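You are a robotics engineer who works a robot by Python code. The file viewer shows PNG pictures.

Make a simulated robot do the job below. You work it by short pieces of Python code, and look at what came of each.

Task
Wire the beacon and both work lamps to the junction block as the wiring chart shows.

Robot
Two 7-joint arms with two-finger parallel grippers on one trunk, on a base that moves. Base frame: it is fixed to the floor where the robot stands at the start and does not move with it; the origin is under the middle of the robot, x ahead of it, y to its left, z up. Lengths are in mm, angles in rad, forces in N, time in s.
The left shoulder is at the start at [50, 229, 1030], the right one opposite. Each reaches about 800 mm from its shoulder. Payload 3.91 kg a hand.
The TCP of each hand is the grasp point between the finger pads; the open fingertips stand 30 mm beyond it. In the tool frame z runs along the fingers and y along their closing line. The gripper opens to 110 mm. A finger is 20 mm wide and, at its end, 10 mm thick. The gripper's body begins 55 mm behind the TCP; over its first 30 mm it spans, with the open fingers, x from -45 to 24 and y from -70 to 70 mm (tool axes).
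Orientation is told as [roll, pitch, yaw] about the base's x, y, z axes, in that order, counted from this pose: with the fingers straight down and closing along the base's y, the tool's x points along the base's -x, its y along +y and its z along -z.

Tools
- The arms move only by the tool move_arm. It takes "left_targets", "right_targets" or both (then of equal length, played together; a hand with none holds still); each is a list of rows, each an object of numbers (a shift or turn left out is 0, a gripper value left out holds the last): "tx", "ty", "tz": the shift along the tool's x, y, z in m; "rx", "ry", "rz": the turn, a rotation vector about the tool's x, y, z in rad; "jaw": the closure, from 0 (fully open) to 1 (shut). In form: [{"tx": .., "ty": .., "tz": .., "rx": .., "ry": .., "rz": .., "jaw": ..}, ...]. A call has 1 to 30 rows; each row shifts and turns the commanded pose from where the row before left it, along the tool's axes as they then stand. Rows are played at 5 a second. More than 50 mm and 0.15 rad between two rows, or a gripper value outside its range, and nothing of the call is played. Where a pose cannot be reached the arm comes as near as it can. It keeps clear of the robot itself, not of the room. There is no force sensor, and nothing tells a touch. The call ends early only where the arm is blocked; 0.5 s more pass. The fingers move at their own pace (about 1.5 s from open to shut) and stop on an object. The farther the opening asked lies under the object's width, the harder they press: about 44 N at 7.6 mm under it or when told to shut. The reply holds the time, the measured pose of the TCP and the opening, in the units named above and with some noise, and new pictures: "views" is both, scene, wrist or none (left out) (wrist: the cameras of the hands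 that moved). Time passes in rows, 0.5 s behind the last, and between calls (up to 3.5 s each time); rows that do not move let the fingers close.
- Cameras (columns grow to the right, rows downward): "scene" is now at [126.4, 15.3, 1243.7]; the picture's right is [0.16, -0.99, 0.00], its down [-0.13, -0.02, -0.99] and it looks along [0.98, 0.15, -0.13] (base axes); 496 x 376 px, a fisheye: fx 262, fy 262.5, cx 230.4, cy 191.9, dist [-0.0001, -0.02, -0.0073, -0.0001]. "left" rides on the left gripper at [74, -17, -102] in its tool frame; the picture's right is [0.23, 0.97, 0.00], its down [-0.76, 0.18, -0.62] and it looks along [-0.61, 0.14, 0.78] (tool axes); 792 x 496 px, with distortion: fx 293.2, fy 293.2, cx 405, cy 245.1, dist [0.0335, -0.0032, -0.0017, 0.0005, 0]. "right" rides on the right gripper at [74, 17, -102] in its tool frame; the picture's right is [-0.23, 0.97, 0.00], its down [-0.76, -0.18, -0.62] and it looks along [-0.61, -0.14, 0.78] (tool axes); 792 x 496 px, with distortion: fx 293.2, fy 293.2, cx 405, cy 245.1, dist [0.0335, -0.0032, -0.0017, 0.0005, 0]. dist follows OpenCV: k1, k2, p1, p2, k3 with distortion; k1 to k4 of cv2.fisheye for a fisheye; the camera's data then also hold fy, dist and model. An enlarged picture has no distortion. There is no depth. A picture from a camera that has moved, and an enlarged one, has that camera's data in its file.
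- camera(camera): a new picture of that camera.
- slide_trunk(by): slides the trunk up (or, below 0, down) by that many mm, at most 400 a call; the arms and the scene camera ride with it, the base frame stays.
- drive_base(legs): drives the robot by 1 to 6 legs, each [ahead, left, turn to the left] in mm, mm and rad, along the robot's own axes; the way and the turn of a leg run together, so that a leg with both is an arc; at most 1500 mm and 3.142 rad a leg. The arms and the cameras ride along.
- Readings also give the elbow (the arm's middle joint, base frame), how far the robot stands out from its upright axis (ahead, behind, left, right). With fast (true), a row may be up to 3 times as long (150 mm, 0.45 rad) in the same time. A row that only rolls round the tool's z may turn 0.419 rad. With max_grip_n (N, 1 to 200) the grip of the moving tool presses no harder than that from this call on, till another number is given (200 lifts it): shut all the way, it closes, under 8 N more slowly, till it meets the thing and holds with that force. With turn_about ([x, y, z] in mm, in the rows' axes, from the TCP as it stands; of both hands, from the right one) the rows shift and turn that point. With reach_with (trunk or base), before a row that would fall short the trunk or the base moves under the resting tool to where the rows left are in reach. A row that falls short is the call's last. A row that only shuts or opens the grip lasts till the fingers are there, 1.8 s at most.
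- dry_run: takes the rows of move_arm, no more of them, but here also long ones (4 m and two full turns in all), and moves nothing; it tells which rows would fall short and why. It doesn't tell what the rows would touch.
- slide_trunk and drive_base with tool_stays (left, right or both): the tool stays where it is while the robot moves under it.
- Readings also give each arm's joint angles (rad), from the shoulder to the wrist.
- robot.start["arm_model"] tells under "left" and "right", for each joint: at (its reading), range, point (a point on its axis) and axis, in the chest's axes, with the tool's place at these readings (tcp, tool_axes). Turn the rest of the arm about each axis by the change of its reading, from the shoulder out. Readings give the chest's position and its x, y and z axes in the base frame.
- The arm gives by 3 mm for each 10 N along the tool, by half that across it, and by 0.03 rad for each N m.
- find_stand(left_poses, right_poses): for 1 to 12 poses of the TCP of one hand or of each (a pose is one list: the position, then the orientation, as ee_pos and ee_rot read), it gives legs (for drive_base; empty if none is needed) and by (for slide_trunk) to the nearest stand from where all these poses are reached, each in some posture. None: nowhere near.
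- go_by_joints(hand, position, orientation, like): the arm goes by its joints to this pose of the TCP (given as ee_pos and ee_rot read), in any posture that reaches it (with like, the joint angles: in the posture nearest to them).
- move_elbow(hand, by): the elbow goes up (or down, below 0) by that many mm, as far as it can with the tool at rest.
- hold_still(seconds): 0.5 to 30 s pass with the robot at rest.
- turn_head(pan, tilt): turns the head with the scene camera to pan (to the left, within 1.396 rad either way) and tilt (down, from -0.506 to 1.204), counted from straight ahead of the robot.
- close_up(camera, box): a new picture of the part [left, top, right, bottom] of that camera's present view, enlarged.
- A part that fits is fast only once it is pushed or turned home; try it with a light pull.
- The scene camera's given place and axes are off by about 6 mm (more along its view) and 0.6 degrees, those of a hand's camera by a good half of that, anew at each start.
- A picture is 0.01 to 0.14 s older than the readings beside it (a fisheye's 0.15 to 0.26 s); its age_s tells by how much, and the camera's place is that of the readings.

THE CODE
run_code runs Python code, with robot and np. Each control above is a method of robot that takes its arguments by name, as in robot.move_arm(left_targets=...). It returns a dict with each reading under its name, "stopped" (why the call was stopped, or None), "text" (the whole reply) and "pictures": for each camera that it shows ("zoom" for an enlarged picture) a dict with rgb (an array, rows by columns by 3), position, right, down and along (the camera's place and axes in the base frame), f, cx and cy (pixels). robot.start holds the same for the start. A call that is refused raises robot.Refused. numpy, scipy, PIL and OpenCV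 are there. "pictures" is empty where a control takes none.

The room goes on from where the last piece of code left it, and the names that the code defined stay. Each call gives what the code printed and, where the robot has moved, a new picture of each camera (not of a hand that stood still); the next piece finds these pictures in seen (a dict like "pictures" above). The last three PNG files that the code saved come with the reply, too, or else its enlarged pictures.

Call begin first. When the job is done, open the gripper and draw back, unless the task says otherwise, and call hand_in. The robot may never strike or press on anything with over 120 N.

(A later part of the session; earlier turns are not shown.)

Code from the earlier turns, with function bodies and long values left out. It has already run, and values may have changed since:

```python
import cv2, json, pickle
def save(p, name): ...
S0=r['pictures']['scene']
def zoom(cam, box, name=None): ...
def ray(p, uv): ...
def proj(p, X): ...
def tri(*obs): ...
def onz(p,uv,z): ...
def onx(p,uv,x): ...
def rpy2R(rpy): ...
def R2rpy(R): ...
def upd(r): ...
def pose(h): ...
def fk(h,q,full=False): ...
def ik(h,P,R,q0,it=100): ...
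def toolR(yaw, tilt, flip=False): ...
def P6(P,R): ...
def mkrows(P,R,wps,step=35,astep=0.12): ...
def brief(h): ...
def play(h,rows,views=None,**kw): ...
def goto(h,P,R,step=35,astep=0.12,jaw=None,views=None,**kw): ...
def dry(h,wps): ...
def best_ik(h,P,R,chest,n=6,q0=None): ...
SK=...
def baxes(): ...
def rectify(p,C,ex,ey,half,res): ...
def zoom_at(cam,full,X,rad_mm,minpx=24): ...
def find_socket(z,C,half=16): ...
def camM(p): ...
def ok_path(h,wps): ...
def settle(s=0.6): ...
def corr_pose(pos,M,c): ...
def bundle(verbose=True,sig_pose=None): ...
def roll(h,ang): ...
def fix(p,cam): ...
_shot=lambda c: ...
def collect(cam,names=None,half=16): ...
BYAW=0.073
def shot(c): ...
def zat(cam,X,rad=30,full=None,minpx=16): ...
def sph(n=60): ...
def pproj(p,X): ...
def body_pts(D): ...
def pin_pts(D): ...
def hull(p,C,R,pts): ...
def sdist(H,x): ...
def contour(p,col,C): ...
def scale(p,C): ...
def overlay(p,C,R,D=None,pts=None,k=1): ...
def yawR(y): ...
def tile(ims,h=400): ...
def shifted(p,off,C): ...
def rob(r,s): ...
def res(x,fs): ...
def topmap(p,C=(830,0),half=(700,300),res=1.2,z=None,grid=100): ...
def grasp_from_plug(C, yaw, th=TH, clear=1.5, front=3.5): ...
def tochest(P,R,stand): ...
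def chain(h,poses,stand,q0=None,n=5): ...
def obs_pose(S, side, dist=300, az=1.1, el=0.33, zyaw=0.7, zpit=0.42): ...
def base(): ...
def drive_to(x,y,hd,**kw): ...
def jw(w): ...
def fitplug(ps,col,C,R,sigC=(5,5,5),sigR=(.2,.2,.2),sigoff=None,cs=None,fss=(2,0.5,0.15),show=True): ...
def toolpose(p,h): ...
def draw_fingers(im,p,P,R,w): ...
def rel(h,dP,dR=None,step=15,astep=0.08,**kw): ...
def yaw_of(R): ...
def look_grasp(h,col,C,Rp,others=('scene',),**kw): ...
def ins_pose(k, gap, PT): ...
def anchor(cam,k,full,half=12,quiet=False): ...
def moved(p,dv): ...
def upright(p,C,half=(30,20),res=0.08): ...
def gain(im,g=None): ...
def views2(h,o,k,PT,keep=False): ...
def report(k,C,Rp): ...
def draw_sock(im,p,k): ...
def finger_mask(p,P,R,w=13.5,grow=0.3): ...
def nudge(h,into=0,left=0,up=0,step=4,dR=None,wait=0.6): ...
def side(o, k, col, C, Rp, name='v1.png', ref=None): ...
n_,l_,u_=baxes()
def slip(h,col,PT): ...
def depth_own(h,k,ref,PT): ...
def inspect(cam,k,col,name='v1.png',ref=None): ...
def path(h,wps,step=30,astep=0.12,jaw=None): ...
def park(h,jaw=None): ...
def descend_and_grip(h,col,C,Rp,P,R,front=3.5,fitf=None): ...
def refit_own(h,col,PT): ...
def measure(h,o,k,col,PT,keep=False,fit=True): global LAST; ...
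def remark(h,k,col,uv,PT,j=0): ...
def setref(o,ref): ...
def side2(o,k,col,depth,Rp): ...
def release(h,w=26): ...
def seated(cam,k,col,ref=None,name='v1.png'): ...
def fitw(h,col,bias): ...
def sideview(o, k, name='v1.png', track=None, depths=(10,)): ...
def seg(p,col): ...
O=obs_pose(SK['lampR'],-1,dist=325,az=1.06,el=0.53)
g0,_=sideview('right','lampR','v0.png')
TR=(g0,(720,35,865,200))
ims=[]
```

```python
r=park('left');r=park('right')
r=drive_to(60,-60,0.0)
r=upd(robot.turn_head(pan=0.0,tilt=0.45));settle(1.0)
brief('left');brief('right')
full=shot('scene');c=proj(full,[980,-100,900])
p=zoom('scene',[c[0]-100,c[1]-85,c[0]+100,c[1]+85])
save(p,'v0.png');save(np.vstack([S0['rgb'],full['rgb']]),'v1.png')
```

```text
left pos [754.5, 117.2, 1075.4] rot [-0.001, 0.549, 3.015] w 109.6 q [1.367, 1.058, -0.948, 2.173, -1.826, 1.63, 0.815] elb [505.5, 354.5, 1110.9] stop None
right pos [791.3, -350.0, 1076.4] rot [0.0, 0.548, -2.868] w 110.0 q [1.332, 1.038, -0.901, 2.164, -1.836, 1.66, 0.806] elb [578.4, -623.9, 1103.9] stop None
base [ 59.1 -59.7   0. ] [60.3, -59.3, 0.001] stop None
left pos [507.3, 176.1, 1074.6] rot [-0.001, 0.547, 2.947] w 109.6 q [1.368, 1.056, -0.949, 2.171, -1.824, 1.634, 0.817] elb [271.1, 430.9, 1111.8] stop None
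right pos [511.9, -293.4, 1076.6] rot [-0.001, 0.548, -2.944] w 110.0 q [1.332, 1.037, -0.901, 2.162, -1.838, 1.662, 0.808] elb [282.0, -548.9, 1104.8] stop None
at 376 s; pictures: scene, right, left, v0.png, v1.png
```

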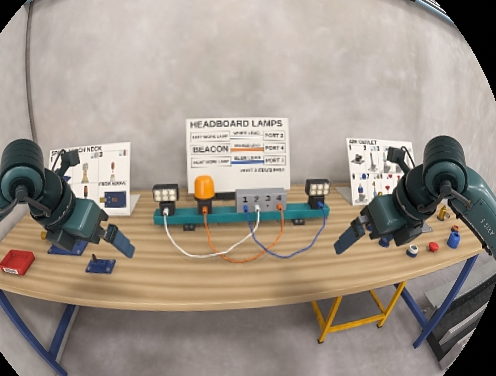

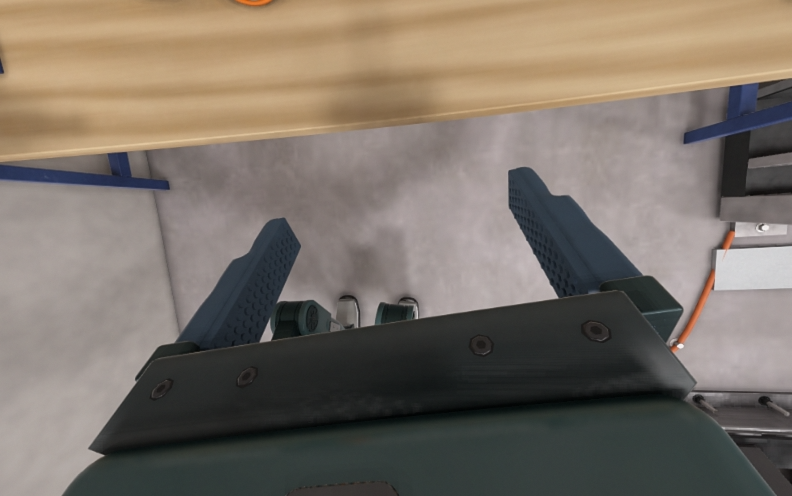

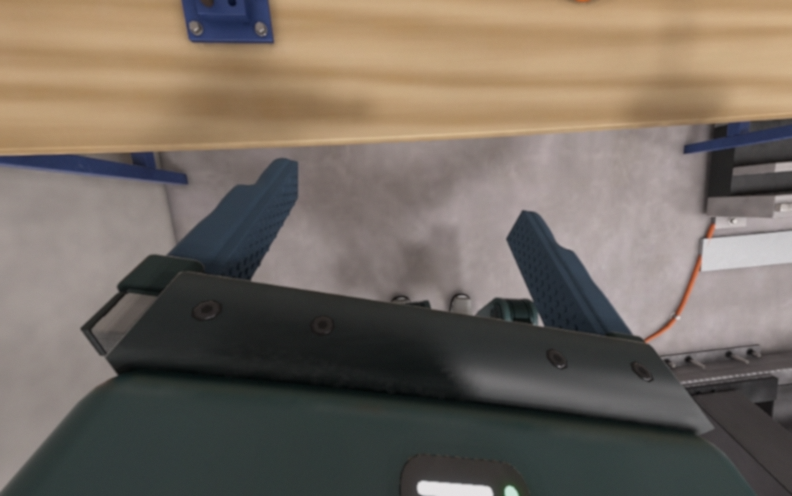

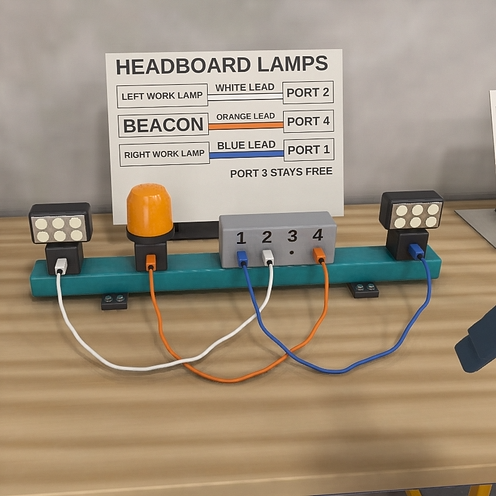

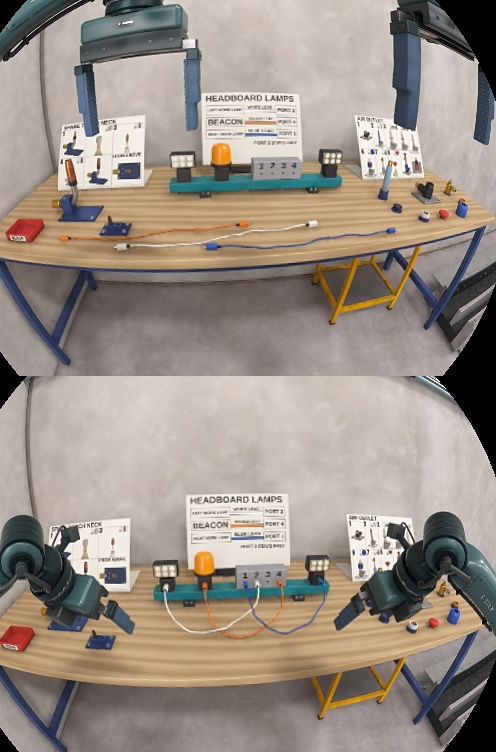

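Request:
hand_in()

```text
Handed in.
```

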